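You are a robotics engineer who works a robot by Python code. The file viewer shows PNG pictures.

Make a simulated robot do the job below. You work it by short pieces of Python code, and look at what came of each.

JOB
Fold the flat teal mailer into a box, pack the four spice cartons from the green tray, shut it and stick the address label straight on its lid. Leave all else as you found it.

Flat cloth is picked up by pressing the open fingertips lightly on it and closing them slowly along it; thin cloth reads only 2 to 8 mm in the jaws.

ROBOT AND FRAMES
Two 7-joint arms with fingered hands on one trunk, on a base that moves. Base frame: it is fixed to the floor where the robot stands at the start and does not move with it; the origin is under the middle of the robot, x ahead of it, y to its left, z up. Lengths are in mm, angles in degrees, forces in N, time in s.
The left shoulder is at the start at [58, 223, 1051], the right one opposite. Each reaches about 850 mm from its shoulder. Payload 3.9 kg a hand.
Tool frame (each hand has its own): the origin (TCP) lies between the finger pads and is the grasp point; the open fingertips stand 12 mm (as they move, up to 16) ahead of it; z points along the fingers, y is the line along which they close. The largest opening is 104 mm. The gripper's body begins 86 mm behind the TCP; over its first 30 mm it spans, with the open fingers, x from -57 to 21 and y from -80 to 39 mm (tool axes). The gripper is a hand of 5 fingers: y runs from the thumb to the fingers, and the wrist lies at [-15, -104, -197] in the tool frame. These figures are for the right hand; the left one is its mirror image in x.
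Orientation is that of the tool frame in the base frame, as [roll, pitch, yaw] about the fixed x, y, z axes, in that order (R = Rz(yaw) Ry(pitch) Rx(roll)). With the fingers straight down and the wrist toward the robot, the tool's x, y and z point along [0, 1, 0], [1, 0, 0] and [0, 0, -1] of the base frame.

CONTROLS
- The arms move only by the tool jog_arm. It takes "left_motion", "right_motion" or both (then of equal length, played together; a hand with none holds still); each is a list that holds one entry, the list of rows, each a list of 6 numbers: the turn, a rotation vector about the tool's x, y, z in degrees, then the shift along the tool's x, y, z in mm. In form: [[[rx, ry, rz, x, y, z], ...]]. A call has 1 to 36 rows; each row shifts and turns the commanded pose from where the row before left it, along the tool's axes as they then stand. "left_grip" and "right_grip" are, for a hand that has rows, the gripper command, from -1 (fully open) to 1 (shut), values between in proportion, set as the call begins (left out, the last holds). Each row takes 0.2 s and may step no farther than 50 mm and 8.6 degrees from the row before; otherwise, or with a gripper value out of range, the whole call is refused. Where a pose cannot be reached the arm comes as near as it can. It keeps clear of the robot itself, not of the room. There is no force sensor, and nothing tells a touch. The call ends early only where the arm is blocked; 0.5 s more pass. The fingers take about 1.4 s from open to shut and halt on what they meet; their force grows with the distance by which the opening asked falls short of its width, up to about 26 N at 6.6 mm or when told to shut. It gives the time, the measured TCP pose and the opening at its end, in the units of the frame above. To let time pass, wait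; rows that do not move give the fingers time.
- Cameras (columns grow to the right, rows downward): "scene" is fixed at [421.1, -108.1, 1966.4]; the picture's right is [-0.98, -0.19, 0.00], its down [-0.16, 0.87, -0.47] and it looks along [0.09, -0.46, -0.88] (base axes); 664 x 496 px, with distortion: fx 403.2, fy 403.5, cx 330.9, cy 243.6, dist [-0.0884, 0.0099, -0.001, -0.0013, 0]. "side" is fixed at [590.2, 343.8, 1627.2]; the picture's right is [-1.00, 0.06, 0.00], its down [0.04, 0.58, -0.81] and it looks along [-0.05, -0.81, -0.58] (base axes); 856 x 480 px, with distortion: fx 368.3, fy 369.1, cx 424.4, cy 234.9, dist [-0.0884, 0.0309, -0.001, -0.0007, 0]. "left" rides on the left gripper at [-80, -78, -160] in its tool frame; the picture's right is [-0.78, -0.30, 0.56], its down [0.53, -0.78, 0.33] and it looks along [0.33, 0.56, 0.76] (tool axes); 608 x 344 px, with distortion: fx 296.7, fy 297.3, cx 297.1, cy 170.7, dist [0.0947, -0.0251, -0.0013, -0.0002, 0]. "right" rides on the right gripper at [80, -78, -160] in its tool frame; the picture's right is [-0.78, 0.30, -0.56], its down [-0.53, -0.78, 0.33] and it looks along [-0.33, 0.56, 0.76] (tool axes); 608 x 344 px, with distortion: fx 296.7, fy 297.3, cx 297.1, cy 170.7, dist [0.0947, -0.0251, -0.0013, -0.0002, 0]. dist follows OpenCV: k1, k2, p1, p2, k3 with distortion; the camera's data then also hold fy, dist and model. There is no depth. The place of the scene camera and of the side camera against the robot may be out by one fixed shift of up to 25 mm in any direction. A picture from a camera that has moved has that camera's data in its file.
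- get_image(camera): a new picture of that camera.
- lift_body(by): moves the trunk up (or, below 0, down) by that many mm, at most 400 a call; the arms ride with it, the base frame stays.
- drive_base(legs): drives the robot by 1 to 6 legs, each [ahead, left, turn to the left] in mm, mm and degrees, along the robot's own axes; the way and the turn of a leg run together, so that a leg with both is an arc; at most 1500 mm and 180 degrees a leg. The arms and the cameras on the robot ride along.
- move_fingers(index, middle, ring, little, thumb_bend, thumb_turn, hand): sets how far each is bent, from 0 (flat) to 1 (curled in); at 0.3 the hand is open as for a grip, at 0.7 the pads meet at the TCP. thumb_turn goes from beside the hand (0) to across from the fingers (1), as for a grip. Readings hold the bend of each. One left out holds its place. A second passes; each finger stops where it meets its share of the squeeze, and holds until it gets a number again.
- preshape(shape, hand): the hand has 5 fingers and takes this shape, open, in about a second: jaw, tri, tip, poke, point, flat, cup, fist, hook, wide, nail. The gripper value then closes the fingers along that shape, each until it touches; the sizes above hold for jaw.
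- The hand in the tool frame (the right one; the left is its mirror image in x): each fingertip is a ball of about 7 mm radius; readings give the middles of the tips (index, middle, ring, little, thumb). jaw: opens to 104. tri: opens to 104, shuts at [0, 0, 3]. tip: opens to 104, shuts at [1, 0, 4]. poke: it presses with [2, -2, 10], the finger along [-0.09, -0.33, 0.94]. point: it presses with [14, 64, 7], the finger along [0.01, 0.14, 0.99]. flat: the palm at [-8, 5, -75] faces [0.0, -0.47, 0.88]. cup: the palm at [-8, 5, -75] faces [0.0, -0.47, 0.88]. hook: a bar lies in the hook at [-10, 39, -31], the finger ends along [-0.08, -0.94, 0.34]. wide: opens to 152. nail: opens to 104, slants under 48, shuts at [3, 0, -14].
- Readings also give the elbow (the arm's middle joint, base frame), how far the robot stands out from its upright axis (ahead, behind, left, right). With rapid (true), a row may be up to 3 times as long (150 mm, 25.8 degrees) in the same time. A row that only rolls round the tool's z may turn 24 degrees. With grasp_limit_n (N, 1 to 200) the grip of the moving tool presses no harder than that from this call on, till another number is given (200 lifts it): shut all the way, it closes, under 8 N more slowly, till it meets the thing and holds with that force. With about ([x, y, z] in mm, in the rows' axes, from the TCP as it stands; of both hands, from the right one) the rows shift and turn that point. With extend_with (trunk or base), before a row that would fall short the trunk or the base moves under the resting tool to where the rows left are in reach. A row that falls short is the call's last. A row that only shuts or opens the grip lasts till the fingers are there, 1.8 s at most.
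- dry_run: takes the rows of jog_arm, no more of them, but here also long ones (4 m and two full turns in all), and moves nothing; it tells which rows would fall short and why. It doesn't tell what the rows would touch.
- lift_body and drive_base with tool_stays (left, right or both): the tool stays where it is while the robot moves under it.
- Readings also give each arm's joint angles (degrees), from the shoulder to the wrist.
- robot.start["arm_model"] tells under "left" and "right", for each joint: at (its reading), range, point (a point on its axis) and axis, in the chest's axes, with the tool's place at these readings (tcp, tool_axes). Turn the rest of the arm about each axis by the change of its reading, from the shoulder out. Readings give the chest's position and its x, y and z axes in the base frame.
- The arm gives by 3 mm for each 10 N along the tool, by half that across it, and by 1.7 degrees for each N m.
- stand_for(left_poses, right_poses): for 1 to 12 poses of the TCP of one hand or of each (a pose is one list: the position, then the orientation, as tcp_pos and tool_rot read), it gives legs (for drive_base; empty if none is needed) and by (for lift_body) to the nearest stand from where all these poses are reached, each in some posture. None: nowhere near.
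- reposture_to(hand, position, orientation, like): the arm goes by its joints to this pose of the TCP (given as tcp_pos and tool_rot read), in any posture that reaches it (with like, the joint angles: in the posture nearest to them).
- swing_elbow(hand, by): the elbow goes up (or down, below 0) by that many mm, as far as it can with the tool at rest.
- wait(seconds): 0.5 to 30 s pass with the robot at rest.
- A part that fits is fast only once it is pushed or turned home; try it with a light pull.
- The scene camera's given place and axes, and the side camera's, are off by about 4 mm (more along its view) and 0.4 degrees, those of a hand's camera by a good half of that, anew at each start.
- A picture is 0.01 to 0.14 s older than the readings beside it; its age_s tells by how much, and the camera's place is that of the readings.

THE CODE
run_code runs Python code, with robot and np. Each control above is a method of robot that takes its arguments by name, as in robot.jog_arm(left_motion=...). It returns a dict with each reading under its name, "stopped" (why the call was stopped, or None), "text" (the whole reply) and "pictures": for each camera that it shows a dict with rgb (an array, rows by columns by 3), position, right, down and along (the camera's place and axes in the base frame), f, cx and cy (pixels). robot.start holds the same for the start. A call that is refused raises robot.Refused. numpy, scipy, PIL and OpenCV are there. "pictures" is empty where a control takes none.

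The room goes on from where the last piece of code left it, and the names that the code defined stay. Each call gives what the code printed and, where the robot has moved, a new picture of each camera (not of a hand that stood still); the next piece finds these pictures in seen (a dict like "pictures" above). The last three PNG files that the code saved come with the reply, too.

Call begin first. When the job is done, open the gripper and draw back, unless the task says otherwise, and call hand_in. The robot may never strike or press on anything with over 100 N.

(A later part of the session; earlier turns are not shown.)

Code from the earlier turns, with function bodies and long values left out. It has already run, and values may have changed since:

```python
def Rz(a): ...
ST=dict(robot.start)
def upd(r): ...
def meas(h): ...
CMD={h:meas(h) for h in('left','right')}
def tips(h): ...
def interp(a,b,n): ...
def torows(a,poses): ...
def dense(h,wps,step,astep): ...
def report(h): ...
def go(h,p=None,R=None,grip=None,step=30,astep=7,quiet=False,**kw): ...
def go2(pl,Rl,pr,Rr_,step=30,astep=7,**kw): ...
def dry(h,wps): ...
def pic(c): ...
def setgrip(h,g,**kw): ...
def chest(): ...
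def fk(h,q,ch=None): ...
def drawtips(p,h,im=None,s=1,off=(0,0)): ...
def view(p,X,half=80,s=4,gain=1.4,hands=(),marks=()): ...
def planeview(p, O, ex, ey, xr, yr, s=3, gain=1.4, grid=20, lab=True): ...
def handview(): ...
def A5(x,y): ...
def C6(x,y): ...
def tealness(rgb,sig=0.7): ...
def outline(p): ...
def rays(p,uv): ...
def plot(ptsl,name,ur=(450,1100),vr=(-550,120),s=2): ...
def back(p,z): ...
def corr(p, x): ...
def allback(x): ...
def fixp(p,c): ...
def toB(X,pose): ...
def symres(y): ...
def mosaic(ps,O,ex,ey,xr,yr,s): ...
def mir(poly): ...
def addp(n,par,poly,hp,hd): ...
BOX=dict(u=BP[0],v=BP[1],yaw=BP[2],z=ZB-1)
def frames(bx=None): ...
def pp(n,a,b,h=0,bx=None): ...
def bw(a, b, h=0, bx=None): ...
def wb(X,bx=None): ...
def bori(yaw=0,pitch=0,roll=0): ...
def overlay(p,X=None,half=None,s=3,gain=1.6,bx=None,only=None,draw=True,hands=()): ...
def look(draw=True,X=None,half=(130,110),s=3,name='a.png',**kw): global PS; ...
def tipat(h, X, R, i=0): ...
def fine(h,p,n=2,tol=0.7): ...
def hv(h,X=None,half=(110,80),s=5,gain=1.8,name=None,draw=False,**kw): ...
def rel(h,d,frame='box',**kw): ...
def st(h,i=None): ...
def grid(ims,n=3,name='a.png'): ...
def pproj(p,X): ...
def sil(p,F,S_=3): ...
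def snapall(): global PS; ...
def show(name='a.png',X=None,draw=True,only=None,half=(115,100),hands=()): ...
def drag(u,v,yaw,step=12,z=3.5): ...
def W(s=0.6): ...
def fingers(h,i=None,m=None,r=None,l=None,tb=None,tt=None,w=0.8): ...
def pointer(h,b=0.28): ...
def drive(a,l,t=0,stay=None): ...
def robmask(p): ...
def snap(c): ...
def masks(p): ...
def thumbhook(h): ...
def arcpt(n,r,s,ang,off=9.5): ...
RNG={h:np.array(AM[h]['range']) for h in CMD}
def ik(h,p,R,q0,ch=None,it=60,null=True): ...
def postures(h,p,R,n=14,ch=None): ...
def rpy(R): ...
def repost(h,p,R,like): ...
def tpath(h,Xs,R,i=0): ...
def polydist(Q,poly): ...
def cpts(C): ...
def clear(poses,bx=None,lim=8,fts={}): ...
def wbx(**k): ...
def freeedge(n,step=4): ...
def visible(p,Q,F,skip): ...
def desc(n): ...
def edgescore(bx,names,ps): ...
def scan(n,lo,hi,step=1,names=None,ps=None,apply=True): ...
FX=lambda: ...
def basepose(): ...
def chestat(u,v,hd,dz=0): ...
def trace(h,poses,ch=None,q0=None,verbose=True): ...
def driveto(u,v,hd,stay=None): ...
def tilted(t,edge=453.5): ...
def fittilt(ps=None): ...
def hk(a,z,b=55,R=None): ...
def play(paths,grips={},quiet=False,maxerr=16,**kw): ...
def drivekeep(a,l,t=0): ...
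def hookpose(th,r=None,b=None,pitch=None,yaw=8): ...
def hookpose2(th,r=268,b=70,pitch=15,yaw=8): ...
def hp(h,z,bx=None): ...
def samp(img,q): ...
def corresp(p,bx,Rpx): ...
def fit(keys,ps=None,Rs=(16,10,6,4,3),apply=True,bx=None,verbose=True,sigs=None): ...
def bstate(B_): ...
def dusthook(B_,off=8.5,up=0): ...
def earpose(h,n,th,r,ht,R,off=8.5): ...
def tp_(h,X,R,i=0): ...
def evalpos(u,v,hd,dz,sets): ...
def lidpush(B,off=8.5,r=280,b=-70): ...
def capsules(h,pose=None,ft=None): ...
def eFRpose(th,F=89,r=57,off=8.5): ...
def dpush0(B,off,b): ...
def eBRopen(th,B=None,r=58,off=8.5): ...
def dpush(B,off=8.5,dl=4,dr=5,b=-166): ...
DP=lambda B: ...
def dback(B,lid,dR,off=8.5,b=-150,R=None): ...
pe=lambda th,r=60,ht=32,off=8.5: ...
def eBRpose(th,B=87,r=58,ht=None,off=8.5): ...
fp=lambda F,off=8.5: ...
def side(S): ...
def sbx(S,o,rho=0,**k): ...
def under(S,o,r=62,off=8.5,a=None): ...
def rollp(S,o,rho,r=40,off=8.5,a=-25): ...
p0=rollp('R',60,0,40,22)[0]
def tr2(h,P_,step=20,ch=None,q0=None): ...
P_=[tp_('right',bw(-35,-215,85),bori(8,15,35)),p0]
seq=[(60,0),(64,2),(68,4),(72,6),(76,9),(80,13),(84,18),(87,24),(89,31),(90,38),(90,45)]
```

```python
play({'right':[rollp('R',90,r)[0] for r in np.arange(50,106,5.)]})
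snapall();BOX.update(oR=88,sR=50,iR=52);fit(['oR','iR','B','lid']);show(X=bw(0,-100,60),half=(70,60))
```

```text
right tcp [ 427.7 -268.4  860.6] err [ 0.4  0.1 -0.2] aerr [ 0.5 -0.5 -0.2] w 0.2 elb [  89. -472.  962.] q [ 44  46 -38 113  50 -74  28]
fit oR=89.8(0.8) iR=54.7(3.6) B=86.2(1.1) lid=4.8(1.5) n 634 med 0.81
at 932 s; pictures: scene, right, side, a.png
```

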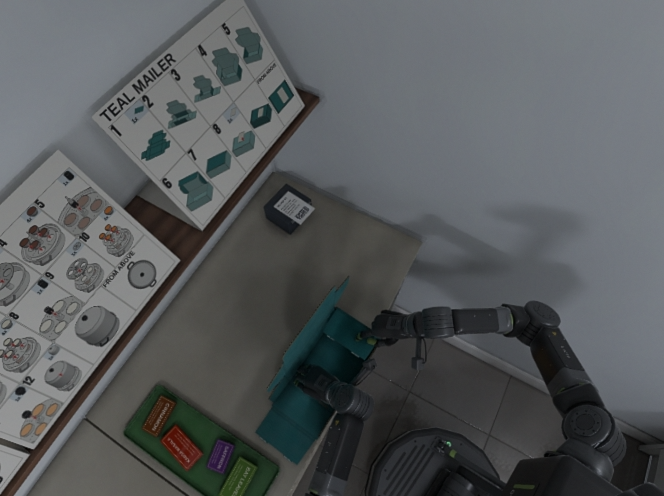

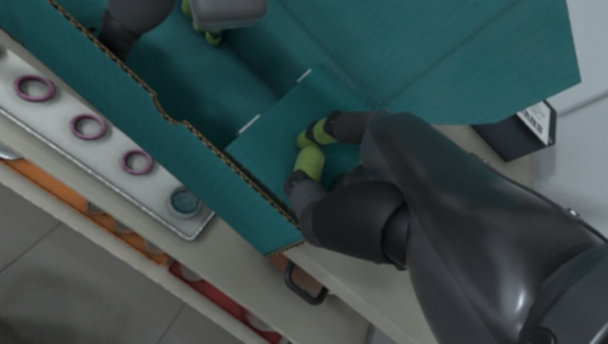

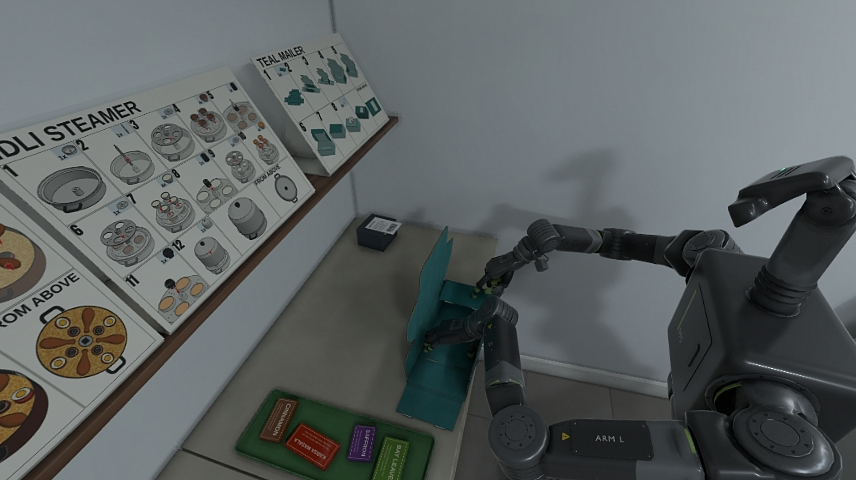

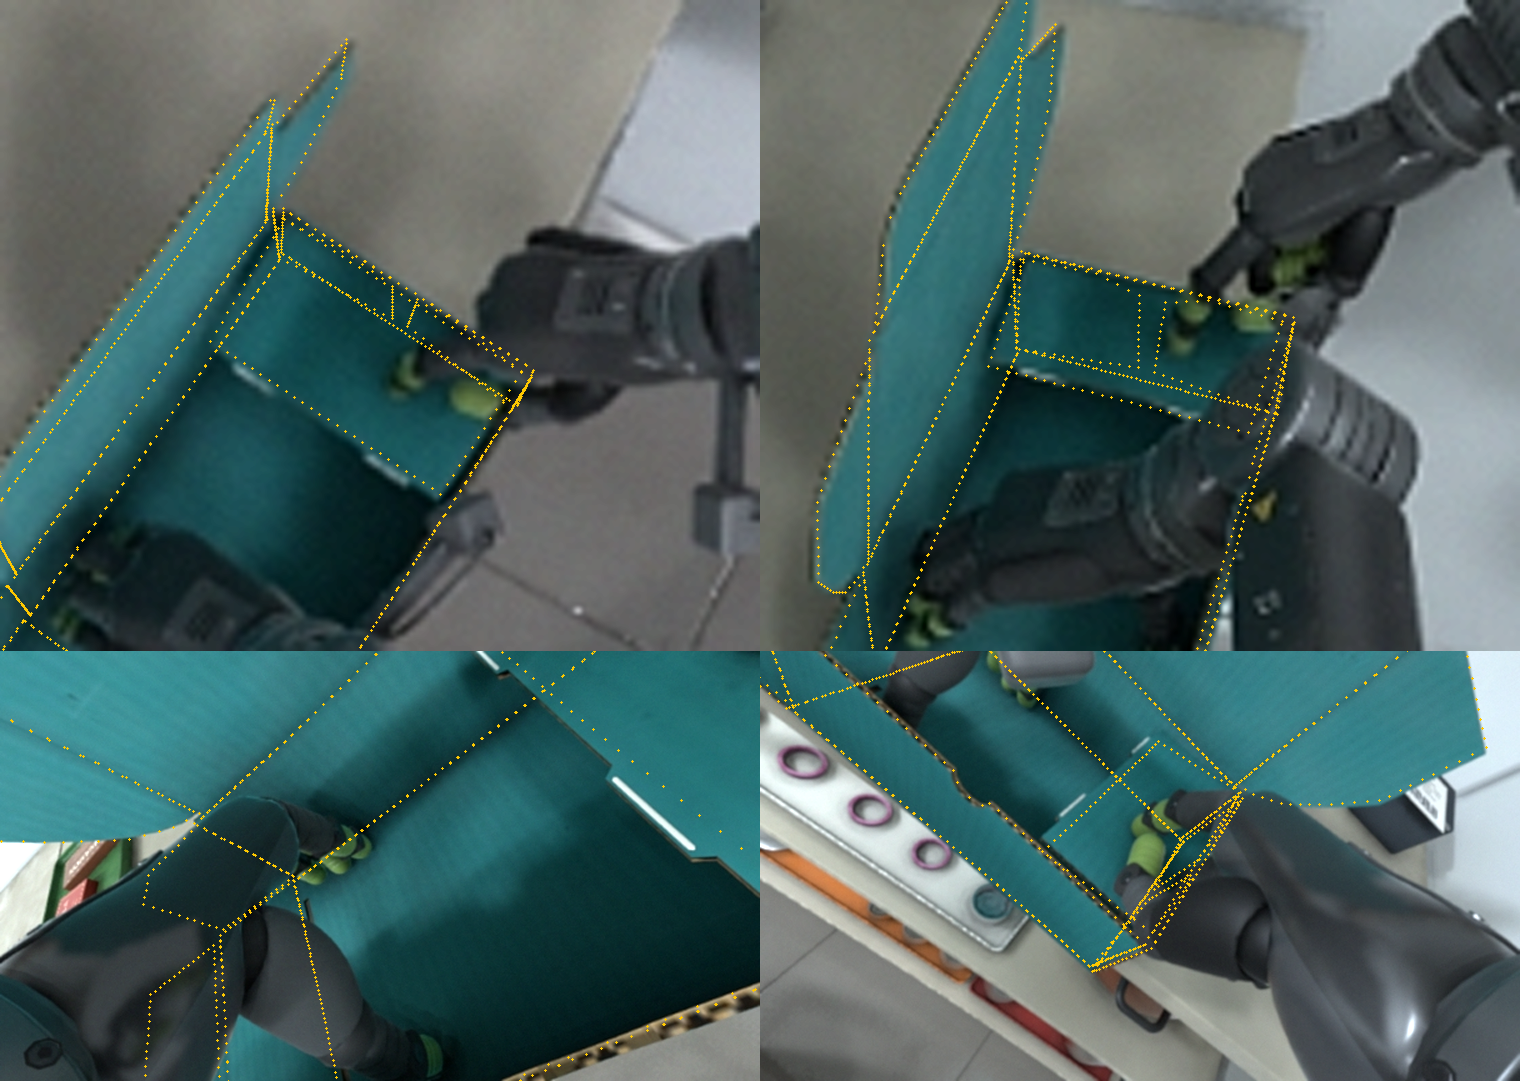

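```python
def rollp2(S,o,rho,r=40,off=8.5,a=-25):
    h,sg=side(S);bx=sbx(S,o,rho)
    R=bori(-sg*15,np.interp(o+rho,[70,190,215],[15,0,-8]),-sg*np.interp(o+rho,[70,130,190,215],[42,22,5,-3]))
    return tp_(h,pp('i'+S,a,sg*(205+r),-off,bx),R),bx
for r in (115,125,132): p,b=rollp2('R',90,r,42,8.5,-20);print(r,clear({'right':p},b,14),clear({'right':p,'left':None},b,-99))
play({'right':[rollp2('R',90,r,42,8.5,-22)[0] for r in (109,113,117,121,125,128)]})
snapall();BOX.update(oR=89,sR=70,iR=57);fit(['oR','sR','iR']);show('b.png',X=bw(0,-100,60),half=(70,60))
P_=[rollp2('R',90,r,42,8.5,-22)[0] for r in (120,112,104,96)]
P_+=[(P_[-1][0]+[0,0,z],P_[-1][1]) for z in (8,16,24,32,40,50)]
play({'right':P_},quiet=True)
snapall();BOX.update(oR=70,sR=50,iR=42);scan('oR',55,90,2);fit(['oR','sR','iR','B','lid']);show(X=bw(0,-100,60),half=(70,60))
```

```text
115 r.f0-iR:0 HANDS cam-palm:52
125 r.th-F:12 r.f0-iR:-1 HANDS cam-palm:49
132 r.th-F:7 r.f1-sR:9 r.f0-iR:-1 r.f1-iR:9 HANDS cam-cam:51
right tcp [ 428.  -272.5  853.1] err [ 0.1 -0.4 -0. ] aerr [ 0.2 -0.4 -0.1] w 96.0 elb [ 120. -460.  962.] q [ 50  42 -45 110  46 -86  27]
fit oR=90.0(1.1) sR=45.3(12.4) iR=66.4(11.9) n 619 med 1.28
scan oR [(67.0, 12.0), (89.0, 5.4), (55.0, 4.9)]
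fit oR=68.0(1.2) sR=54.7(10.7) iR=32.0(10.5) B=87.7(1.4) lid=4.4(1.9) n 637 med 0.79
at 941 s; pictures: scene, right, side, b.png, a.png
```

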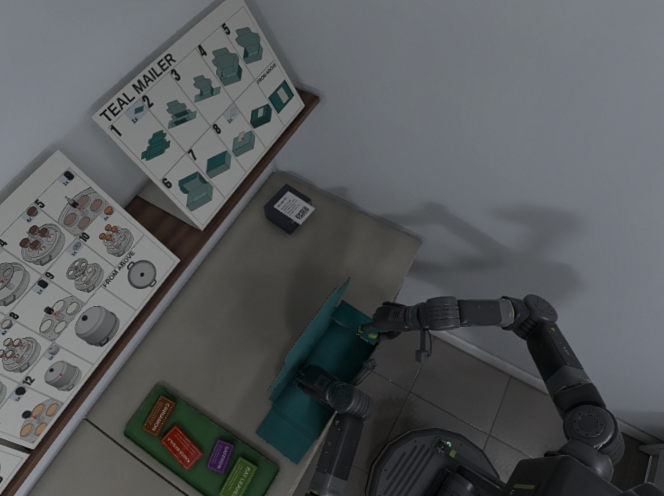

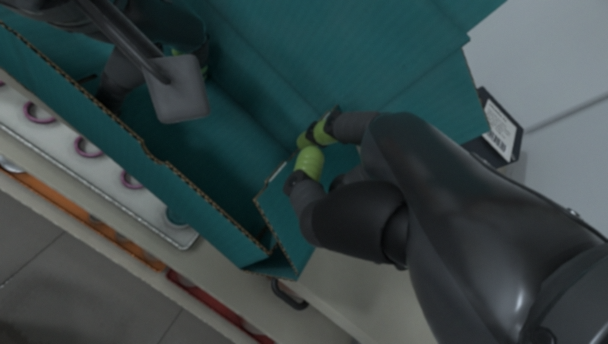

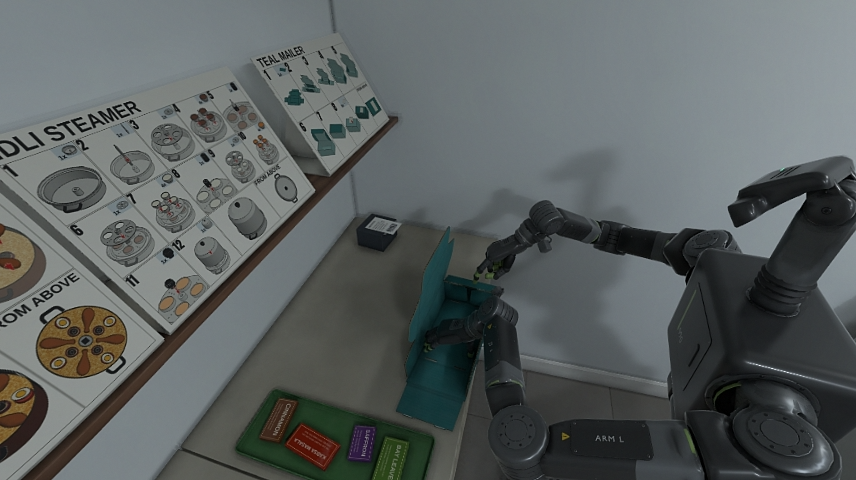

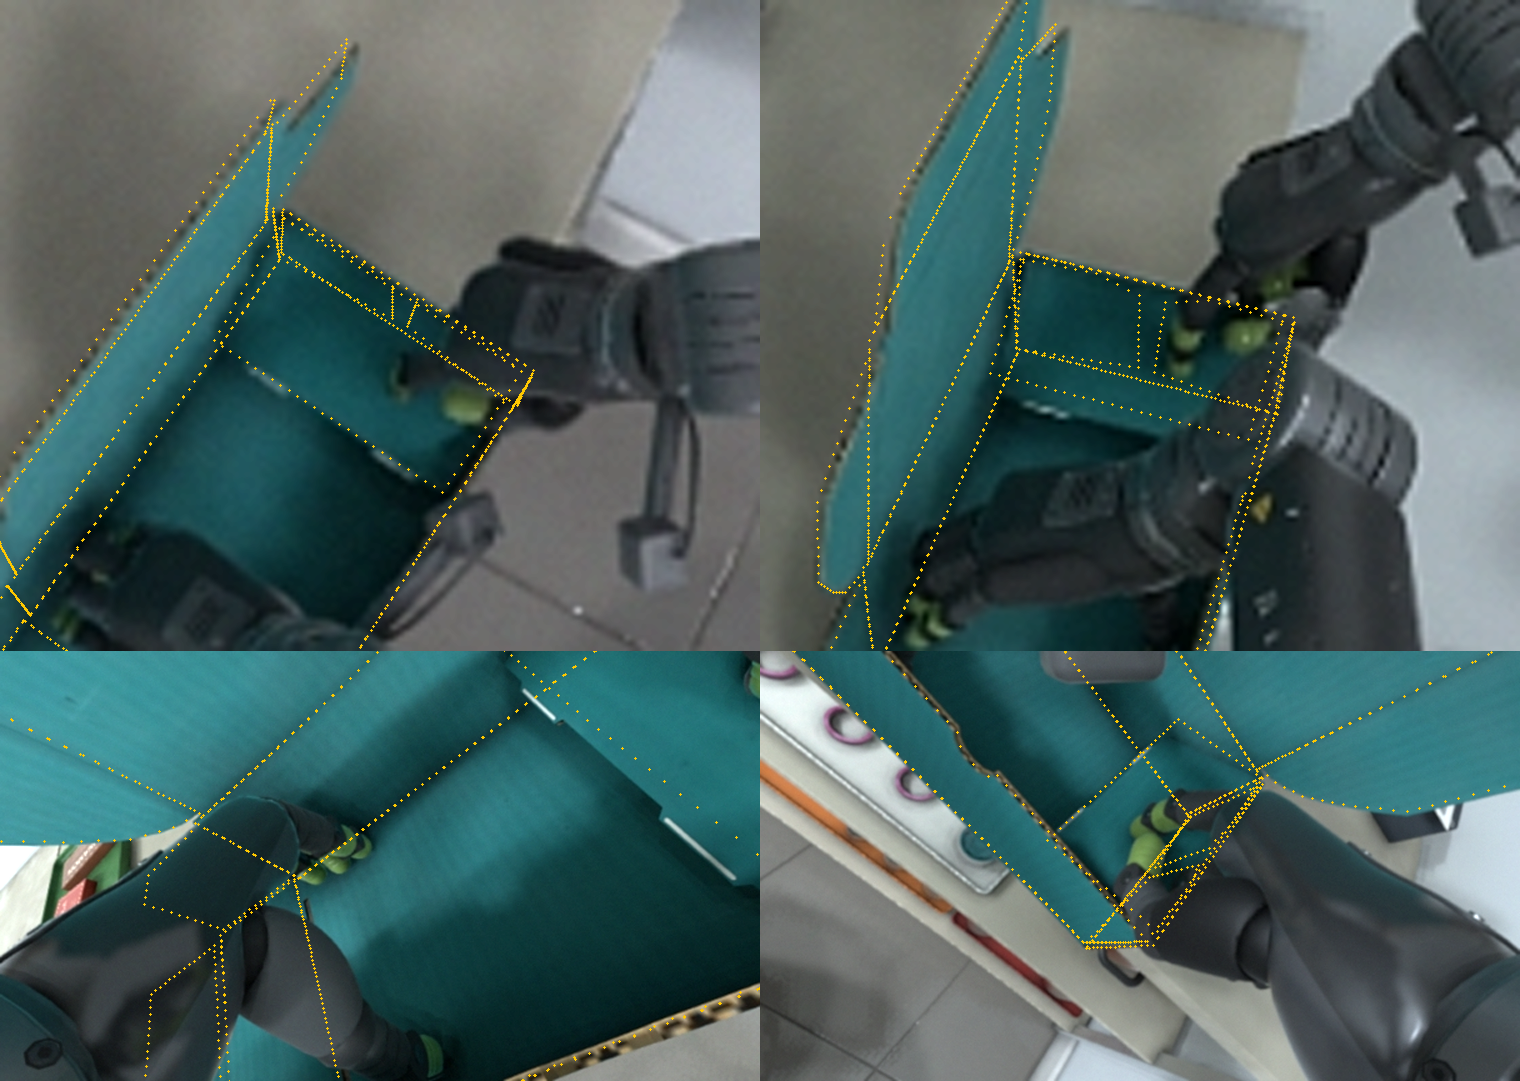

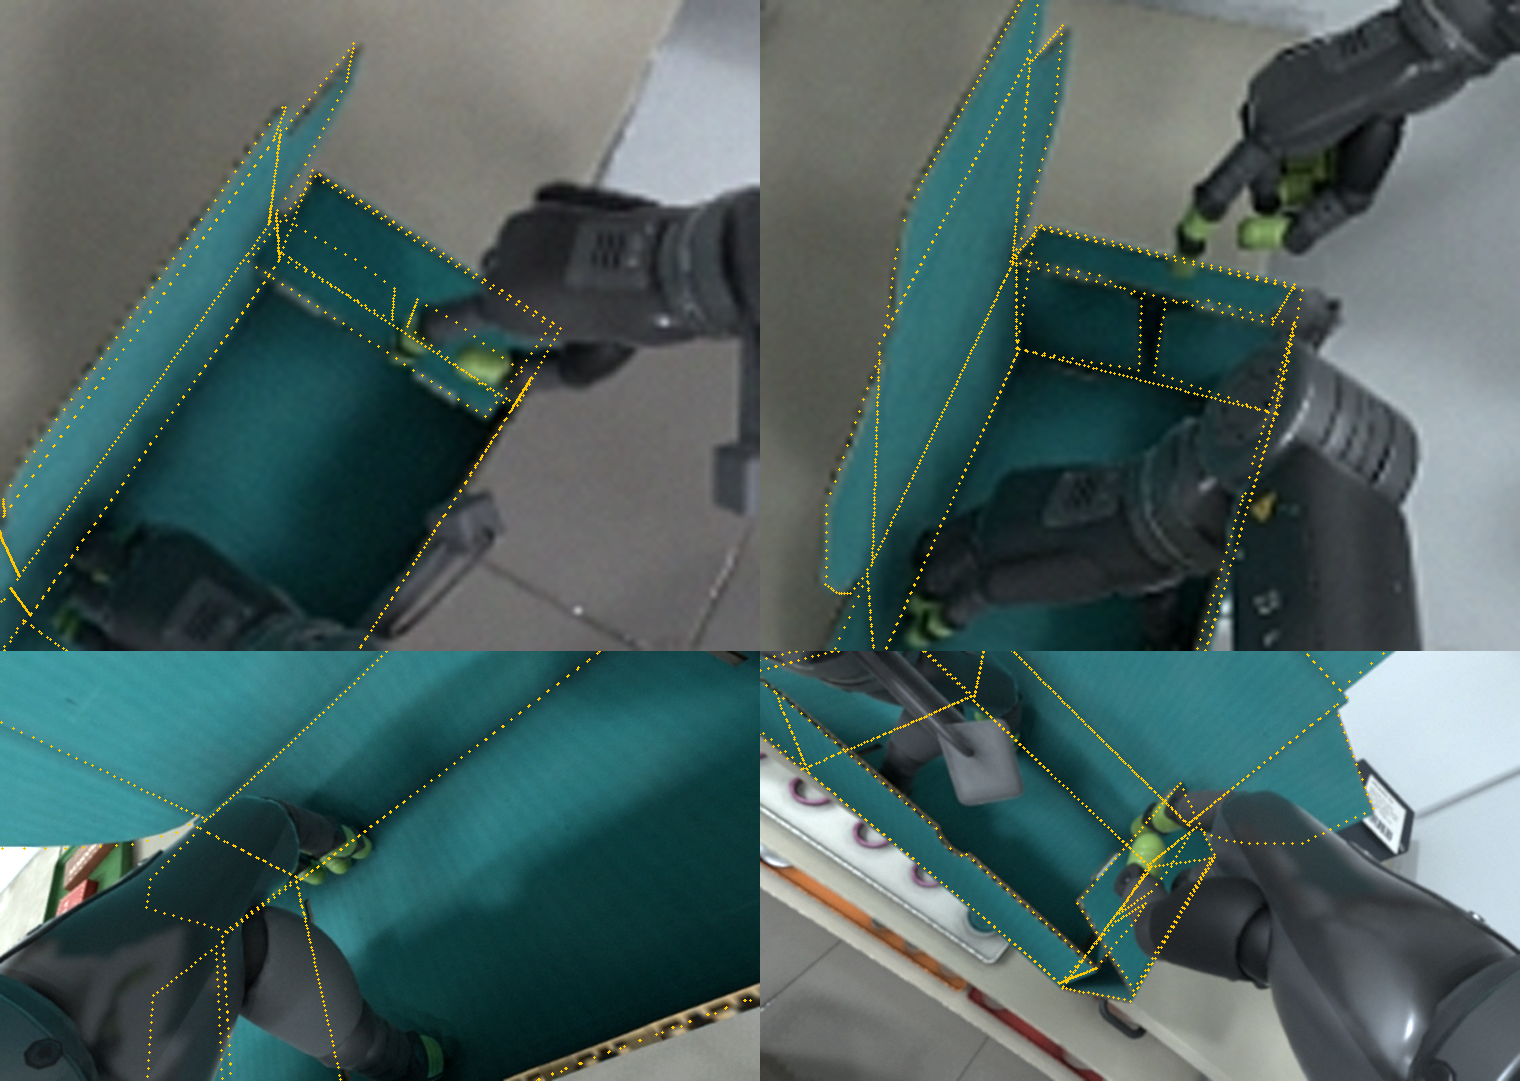

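```python
def pinchp(S,o,rho,hT,r,a=-15,yw=90,w=None,phi=None,sfrac=0.55):
    h,sg=side(S);bx=wbx(**{'o'+S:o,'s'+S:min(90,rho*sfrac),'i'+S:rho-min(90,rho*sfrac)})
    T=wb(pp('o'+S,0,sg*(121+hT),-8.5,bx));P=wb(pp('i'+S,0,sg*(205+r),-8.5,bx))
    d=P-T;ph=np.degrees(np.arctan2(d[2],-sg*d[1])) if phi is None else phi
    ww=np.hypot(d[1],d[2])-15 if w is None else w
    R=bori(-sg*yw,ph,0)
    p=bw(a,T[1],T[2])+R@np.array([0,ww/2+8,-2.5])
    return (p,R),ww,bx,ph
def jawtips(h,w):
    t=w/104;A=np.array([[6,59,3],[-11,59,4],[-28,60,0],[-43,57,-19],[0,-60,2]]);B_=np.array([[6,7,4],[-11,7,4],[-27,8,0],[-42,10,-12],[0,-8,3]])
    return (A*t+B_*(1-t))*([1,1,1] if h=='right' else [-1,1,1])
SEQ=[(66,87,60,50,104,36),(88,87,60,50,104,34),(88,87,60,50,None,None),(88,100,57,50,None,None),(88,115,52,50,None,None),(88,130,45,50,None,None),(88,145,38,50,None,None),(89,160,31,50,None,None),(90,172,28,50,None,None),(90,180,27,50,None,None)]
PP=[]
for o,rho,hT,r,w,ph in SEQ:
    po,ww,b,ph=pinchp('R',o,rho,hT,r,w=w,phi=ph);PP.append(po)
    print(o,rho,round(ww,1),round(ph,1),wb(po[0]).round(0),clear({'right':po},b,8,{'right':jawtips('right',ww)}),clear({'right':po,'left':None},b,-99,{'right':jawtips('right',ww)}))
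P_=[(bw(-50,-170,185),bori(15,5,0)),(bw(-25,-150,190),bori(55,20,0)),(PP[0][0]+Rz(BOX['yaw'])@[0,-15,70],PP[0][1])]
print(tr2('right',P_+PP[:1]),tr2('right',P_+PP))
print([clear({'right':p,'left':None},BOX,-99,{'right':jawtips('right',104)})+clear({'right':p},BOX,12,{'right':jawtips('right',104)}) for p in dense('right',P_+PP[:1],30,12)])
```

```text
66 87 104 36 [ -15. -106.   87.] r.th-oR:-3 r.th-sR:-2 r.th-iR:3 HANDS cam-f0:67
88 87 104 34 [-15. -83.  94.] r.th-eFR:-3 r.th-oR:-3 r.th-sR:2 HANDS cam-f0:51
88 87 56.4 29.2 [ -15. -101.   78.] r.th-eFR:-3 r.th-oR:-3 r.th-sR:3 r.f0-iR:-1 r.f2-iR:1 r.f1-iR:-2 HANDS cam-f0:69
88 100 54.5 21.8 [ -15. -100.   71.] r.th-eFR:-3 r.th-oR:-3 r.th-sR:3 r.f0-iR:-1 r.f2-iR:1 r.f1-iR:-2 HANDS cam-f0:70
88 115 50.7 14.7 [ -15. -100.   61.] r.th-eFR:-3 r.th-oR:-4 r.th-sR:3 r.f0-iR:-1 r.f2-iR:1 r.f1-iR:-2 HANDS cam-f0:73
88 130 44.9 9.9 [ -15. -101.   51.] r.th-eFR:-3 r.th-oR:-4 r.th-sR:4 r.f0-iR:-1 r.f2-iR:1 r.f1-iR:-2 HANDS cam-palm:75
88 145 36.7 6.2 [ -15. -105.   41.] r.th-eFR:-4 r.th-oR:-4 r.th-sR:4 r.f0-iR:-1 r.f2-iR:1 r.f1-iR:-1 HANDS cam-palm:77
89 160 26.1 3.3 [ -15. -109.   33.] r.th-eFR:-4 r.th-oR:-4 r.th-sR:3 r.f0-iR:-1 r.f3-iR:5 r.f2-iR:0 r.f1-iR:-1 HANDS cam-palm:81
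90 172 16.4 0.3 [ -15. -113.   29.] r.th-eFR:-5 r.th-oR:-4 r.th-sR:3 r.f0-iR:-1 r.f3-iR:3 r.f2-iR:0 r.f1-iR:-1 HANDS cam-palm:83
90 180 9.5 -1.2 [ -15. -117.   28.] r.f0-eFR:7 r.th-eFR:-5 r.f2-eBR:7 r.f0-oR:6 r.f2-oR:7 r.f1-oR:6 r.th-oR:-3 r.f3-sR:5 r.th-sR:3 r.f3-iR:1 r.f2-iR:0 r.f0-iR:-1 r.f1-iR:-1 r.th-iR:3 HANDS cam-palm:85
end [ 61.  27. -31.  41. 113. -97. -91.] minm 16 maxdq 17 err 0 elbv -526..-400 end [ 69.  33. -61.  58. 100. -81. -77.] minm 16 maxdq 17 err 0 elbv -526..-400
['HANDS cam-f0:90', 'HANDS cam-f0:114', 'HANDS cam-f0:138', 'HANDS cam-f0:128', 'HANDS cam-f0:119', 'HANDS cam-f0:110', 'HANDS cam-f0:102', 'HANDS cam-f0:91', 'HANDS cam-f0:80', 'HANDS cam-f0:71', 'HANDS cam-f0:62', 'HANDS cam-f0:58', 'HANDS cam-f0:60r.th-oR:-2 r.th-sR:-2 r.th-iR:0', 'HANDS cam-f0:67r.th-oR:-1 r.th-sR:0 r.th-iR:6']
at 941 s; pictures: none, as the robot has not moved
```

```python
go('right',bw(-45,-185,190),bori(15,5,0),quiet=True)
upd(robot.preshape(shape='jaw',hand='right'));W(0.6);setgrip('right',-1);W(0.5)
print(ST['right_fingertips'])
pa=pinchp('R',52,87,60,50,w=104,phi=38)[0]
P_=[(bw(-25,-155,190),bori(55,20,0)),(pa[0]+[0,0,70],pa[1]),pa]
print(tr2('right',P_),set(clear({'right':p},BOX,8) for p in dense('right',P_,20,8)))
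play({'right':dense('right',P_,20,5)})
snapall();fit(['oR','iR','B','lid']);show(X=bw(0,-100,60),half=(70,60),hands=('right',))
```

```text
[[5.8, 59.0, 2.9], [-12.1, 58.8, 4.3], [-26.8, 60.3, -0.3], [-43.3, 57.6, -19.0], [-0.5, -59.6, 1.8]]
end [  62.   26.  -29.   34.  112. -100.  -96.] minm 14 maxdq 13 err 0 elbv -522..-397 {'', 'r.th-oR:5 r.th-sR:5', 'r.th-oR:4 r.th-sR:4 r.th-iR:6', 'r.f0-iR:0 r.f2-iR:2 r.f1-iR:0'}
right tcp [ 492.4 -291.5  865.8] err [ 0.5 -0.3  0.9] aerr [ 0.3 -0.2 -0.1] w 98.8 elb [ 204. -391.  984.] q [  61   25  -25   35  109 -101  -95]
fit oR=68.5(1.1) iR=31.6(2.5) B=87.1(1.2) lid=5.2(1.6) n 666 med 1.23
at 954 s; pictures: scene, right, side, a.png
```

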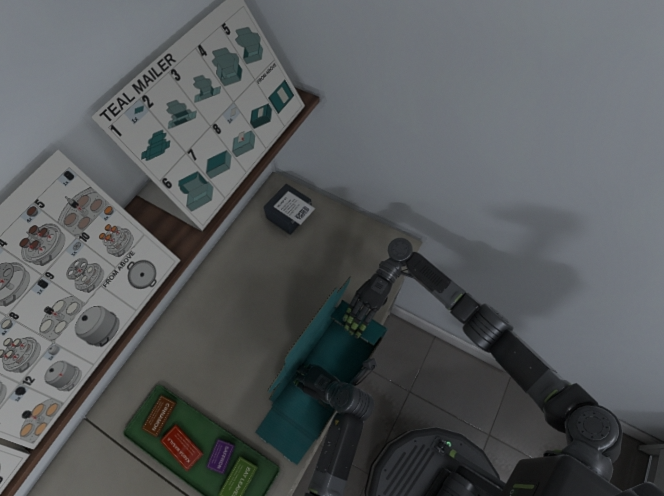

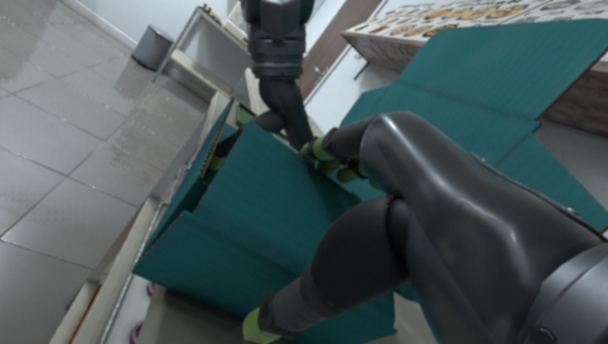

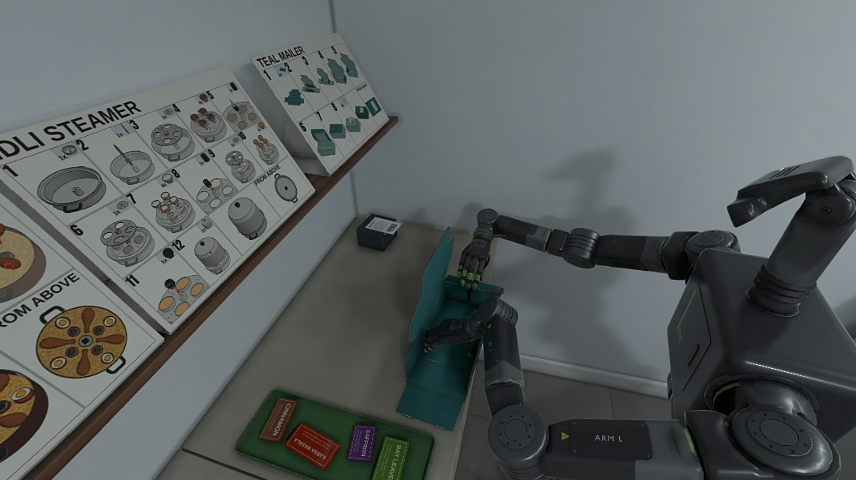

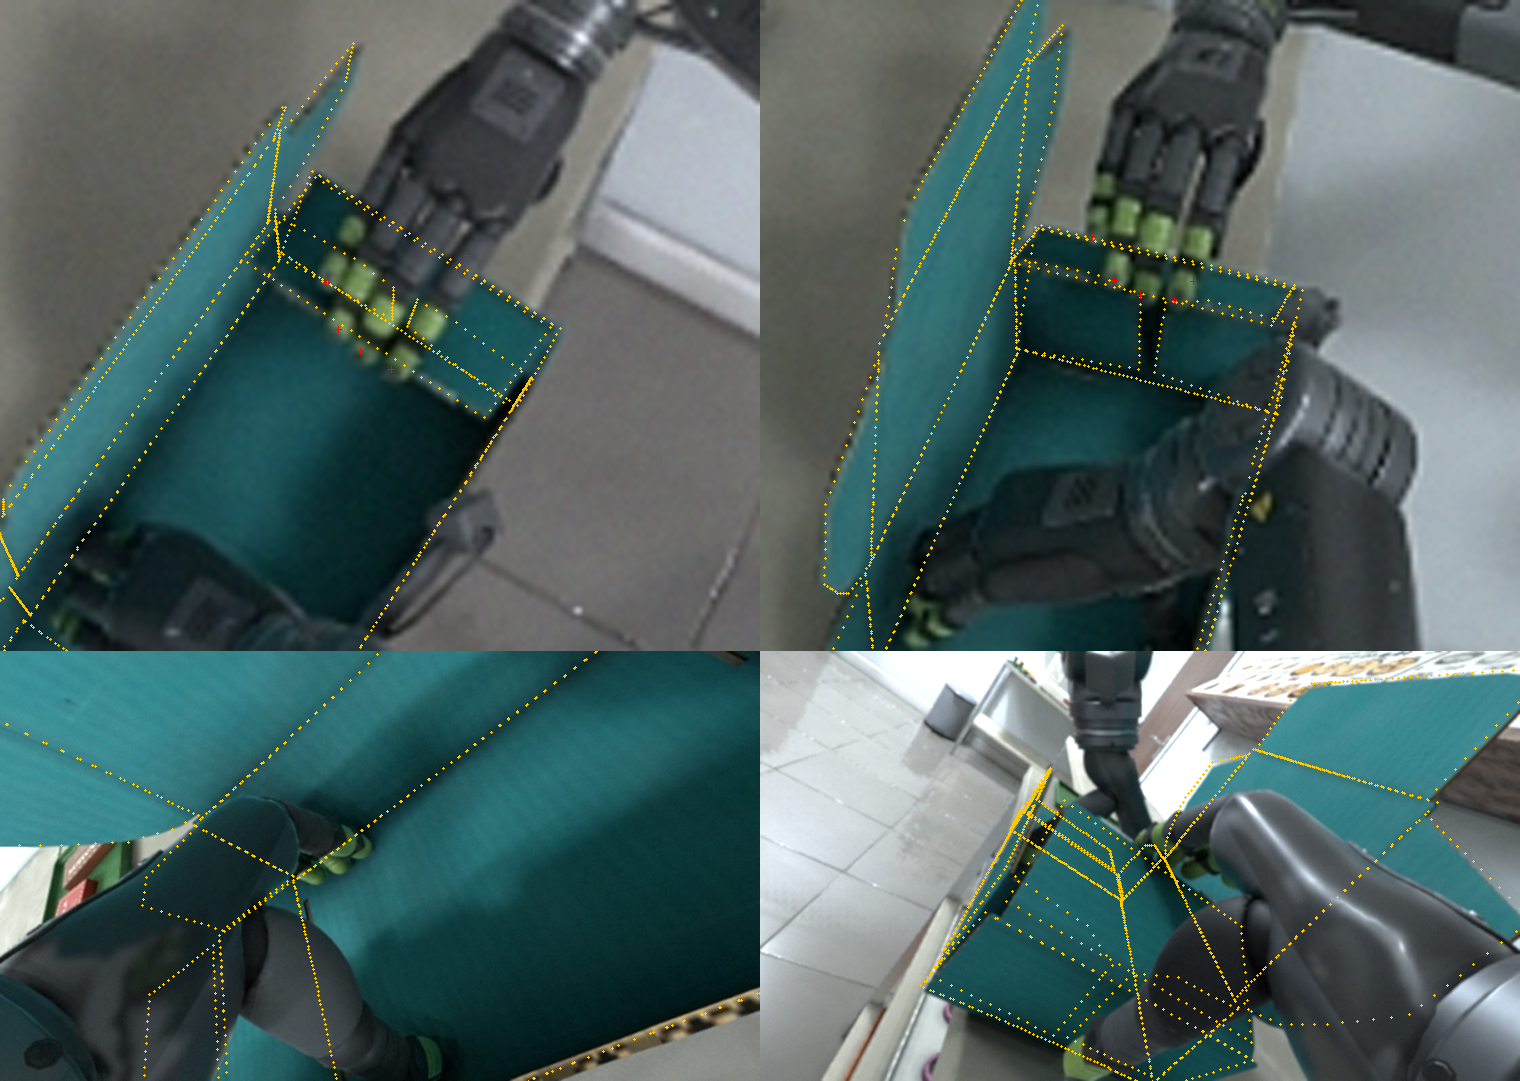

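```python
def gw(w): return float(np.clip(1-w/52.,-1,1))
def pstep(S,o,rho,hT,r,**k):
    h,sg=side(S);po,ww,b,ph=pinchp(S,o,rho,hT,r,**k)
    go(h,*po,step=4,astep=2.5,quiet=True);setgrip(h,gw(ww))
    t=tips(h);print(rho,'w',round(ww,1),ST[h+'_grip_width'],'thumb',wb(t[4]).round(0),'mid',wb(t[1]).round(0),'err',(meas(h)[0]-CMD[h][0]).round(1))
play({'right':[pinchp('R',o,87,60,50,w=104,phi=np.interp(o,[52,88],[38,34]))[0] for o in np.arange(55,88.1,3)]})
pstep('R',87,87,60,50,w=88,phi=33);pstep('R',87,87,60,50,w=72,phi=31)
for o,rho,hT,r in [(88,87,60,50),(88,103,56,50),(88,118,51,50),(88,132,45,50)]: pstep('R',o,rho,hT,r)
snapall();BOX.update(oR=89,sR=70,iR=60);fit(['oR','iR']);show(X=bw(0,-100,60),half=(70,60))
```

```text
right tcp [ 495.3 -256.6  878.7] err [ 0.  -0.8 -0.5] aerr [-0.1 -0.1 -0. ] w 96.2 elb [ 192. -395.  969.] q [ 58  26 -28  48 108 -94 -86]
87 w 88 91.4 thumb [ -14. -127.   59.] mid [ -4. -44. 114.] err [0.1 0.8 0.6]
87 w 72 79.4 thumb [ -15. -141.   52.] mid [ -5. -59.  99.] err [-0.2 -2.5 -2.6]
87 w 56.4 78.9 thumb [ -16. -145.   51.] mid [ -5. -65.  94.] err [-1.2 -2.3 -0.9]
103 w 53.9 77.3 thumb [ -15. -144.   51.] mid [ -4. -60.  81.] err [-0.4 -0.5  1.2]
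118 w 49.7 73.3 thumb [ -15. -146.   50.] mid [ -3. -60.  70.] err [ 0.  -1.4  4.9]
132 w 43.9 67.9 thumb [ -14. -145.   47.] mid [ -4. -66.  58.] err [-0.1 -2.2  5.8]
fit oR=91.0(3.1) iR=81.6(3.3) n 643 med 1.76
at 971 s; pictures: scene, right, side, a.png
```

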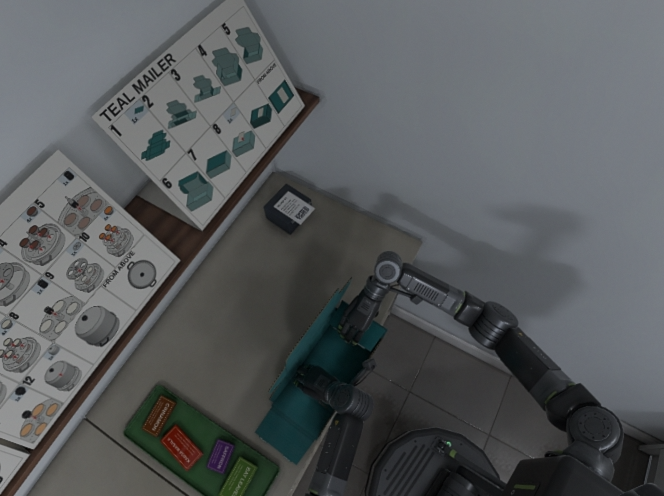

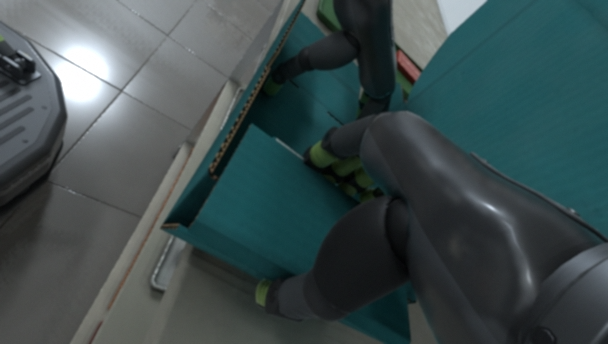

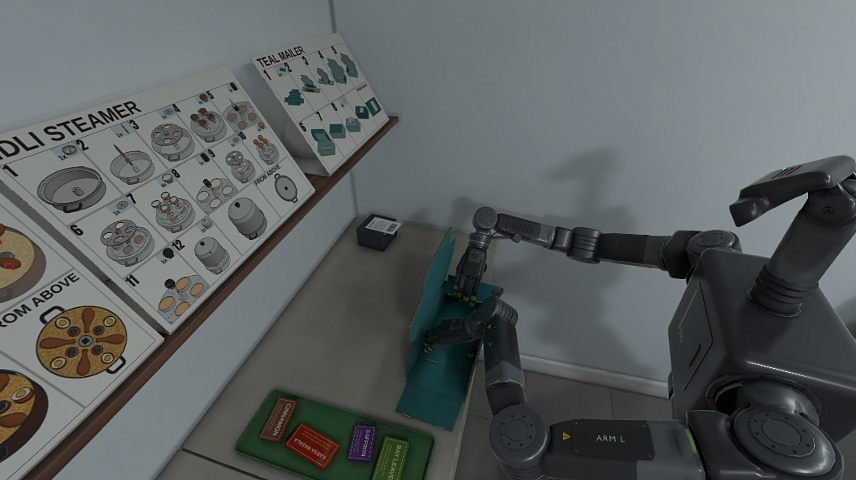

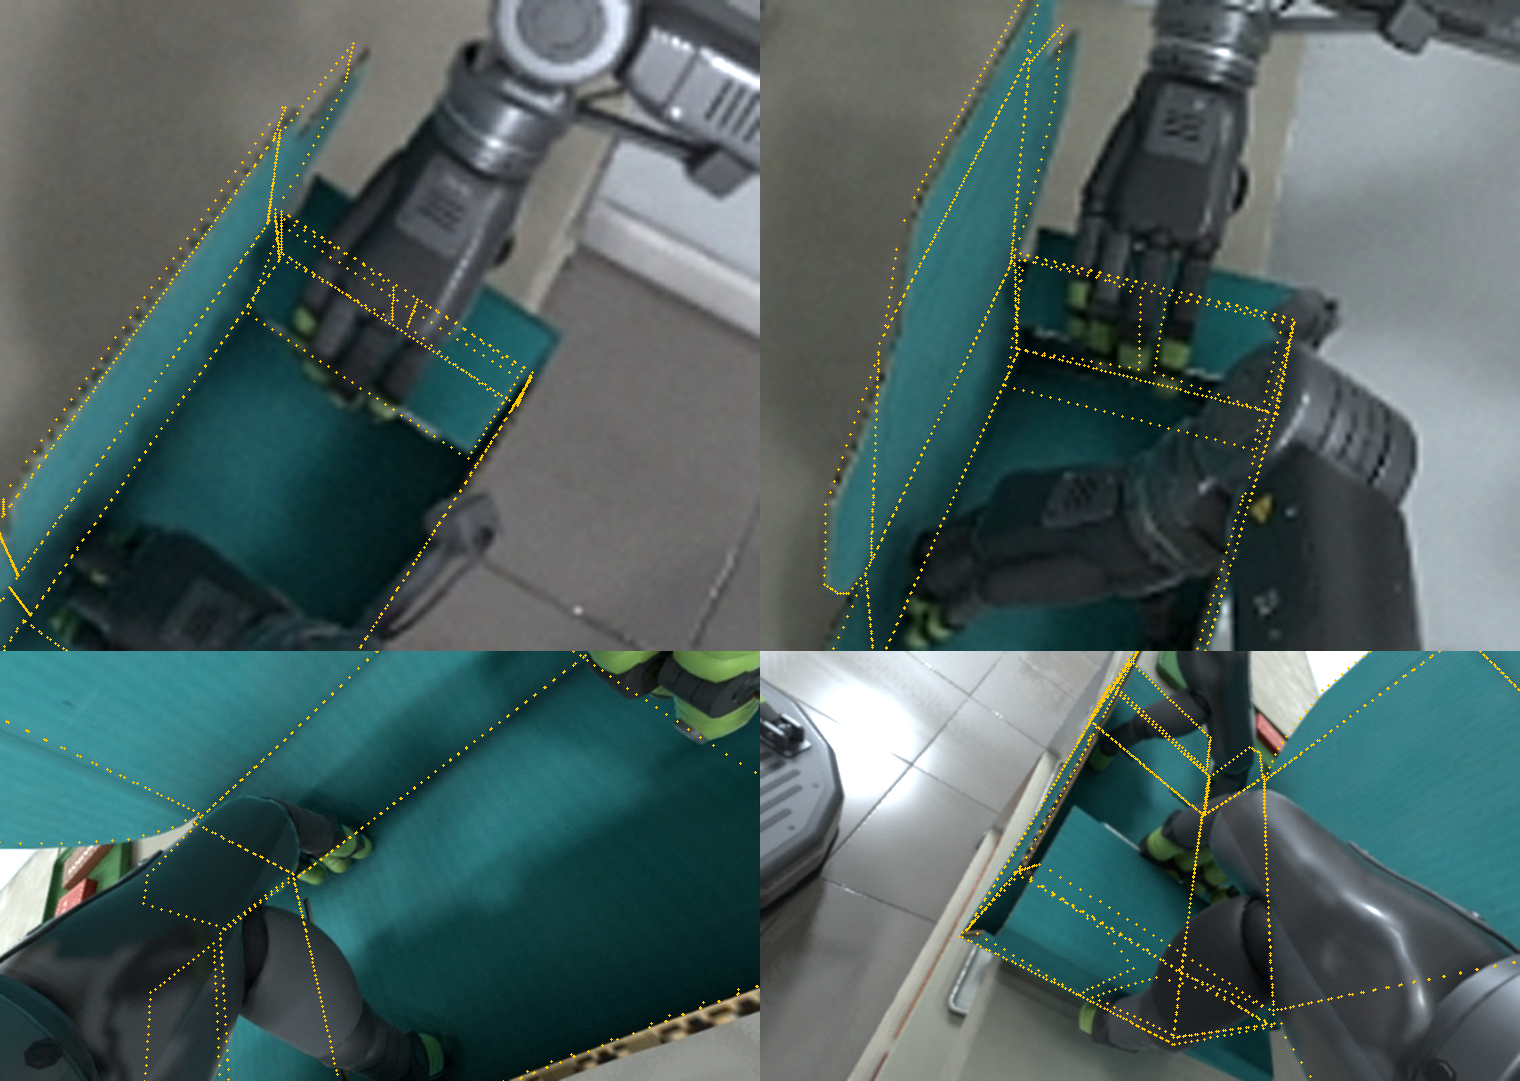

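```python
print(ST['right_fingertips'],ST['right_bend'],ST['right_grip_width'])
print(ST['text'][-900:])
rel('right',[0,0,8],step=4)
setgrip('right',-1,grasp_limit_n=200)
pa=pinchp('R',66,87,60,50,w=104,phi=36)[0]
go('right',pa[0]+[0,0,4],pa[1],step=6,astep=3)
snapall();BOX.update(oR=68,sR=55,iR=35);fit(['oR','iR','B','lid']);show(X=bw(0,-100,60),half=(70,60))
print(ST['right_fingertips'],ST['right_bend'],ST['right_grip_width'])
```

```text
[[6.7, 39.2, 4.0], [-11.2, 37.7, 3.6], [-26.8, 40.5, -0.1], [-43.1, 42.8, -12.8], [-0.7, -42.3, 3.0]] [0.45, 0.47, 0.45, 0.44, 0.43, 1.0] 67.9
.4, 58.2, 2.6], [11.4, 58.8, 4.1], [26.6, 58.4, -0.4], [42.7, 56.1, -19.1], [-0.6, -53.9, 0.7]]
left_joint angles: [72.3, 13.0, -86.0, 83.6, 31.4, -77.0, 79.3]
left_elbow: [404.4, 99.4, 1014.7]
right_tcp_pos: [380.9, -418.0, 841.2]
right_tool_rot: [171.6, 0.7, 155.8]
right_grip_width: 67.9
right_shape: jaw
right_bend: [0.45, 0.47, 0.45, 0.44, 0.43, 1.0]
right_fingertips: [[6.7, 39.2, 4.0], [-11.2, 37.7, 3.6], [-26.8, 40.5, -0.1], [-43.1, 42.8, -12.8], [-0.7, -42.3, 3.0]]
right_joint angles: [60.8, 28.2, -37.9, 58.7, 91.3, -90.7, -77.3]
right_elbow: [53.2, -446.1, 984.6]
right joints allow a turn about the tool's z of: [250.0, -50.0]
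trunk travel left (down, up): [-249.0, 142.0]
robot x, y, heading: [-18.5, 13.3, -28.2]
stands out: [634.0, 395.0, 340.0, 444.0]
chest position: [-31.5, 15.6, 1134.7]
chest axes: [[0.8773, -0.4744, -0.0722], [0.4757, 0.8796, 0.0011], [0.063, -0.0353, 0.9974]]
right tcp [ 493.3 -277.8  876.4] err [ 0.2  0.7 -0.1] aerr [ 0.1 -0.  -0.4] w 101.1 elb [ 196. -397.  977.] q [ 59  26 -25  43 108 -98 -89]
fit oR=69.0(1.3) iR=49.0(3.2) B=87.7(1.3) lid=5.6(1.7) n 748 med 1.15
[[6.5, 59.0, 2.1], [-10.9, 59.0, 3.8], [-28.3, 59.0, 0.0], [-42.6, 56.1, -19.4], [0.4, -59.9, 2.2]] [0.31, 0.3, 0.3, 0.31, 0.3, 0.97] 101.1
at 979 s; pictures: scene, right, side, a.png
```

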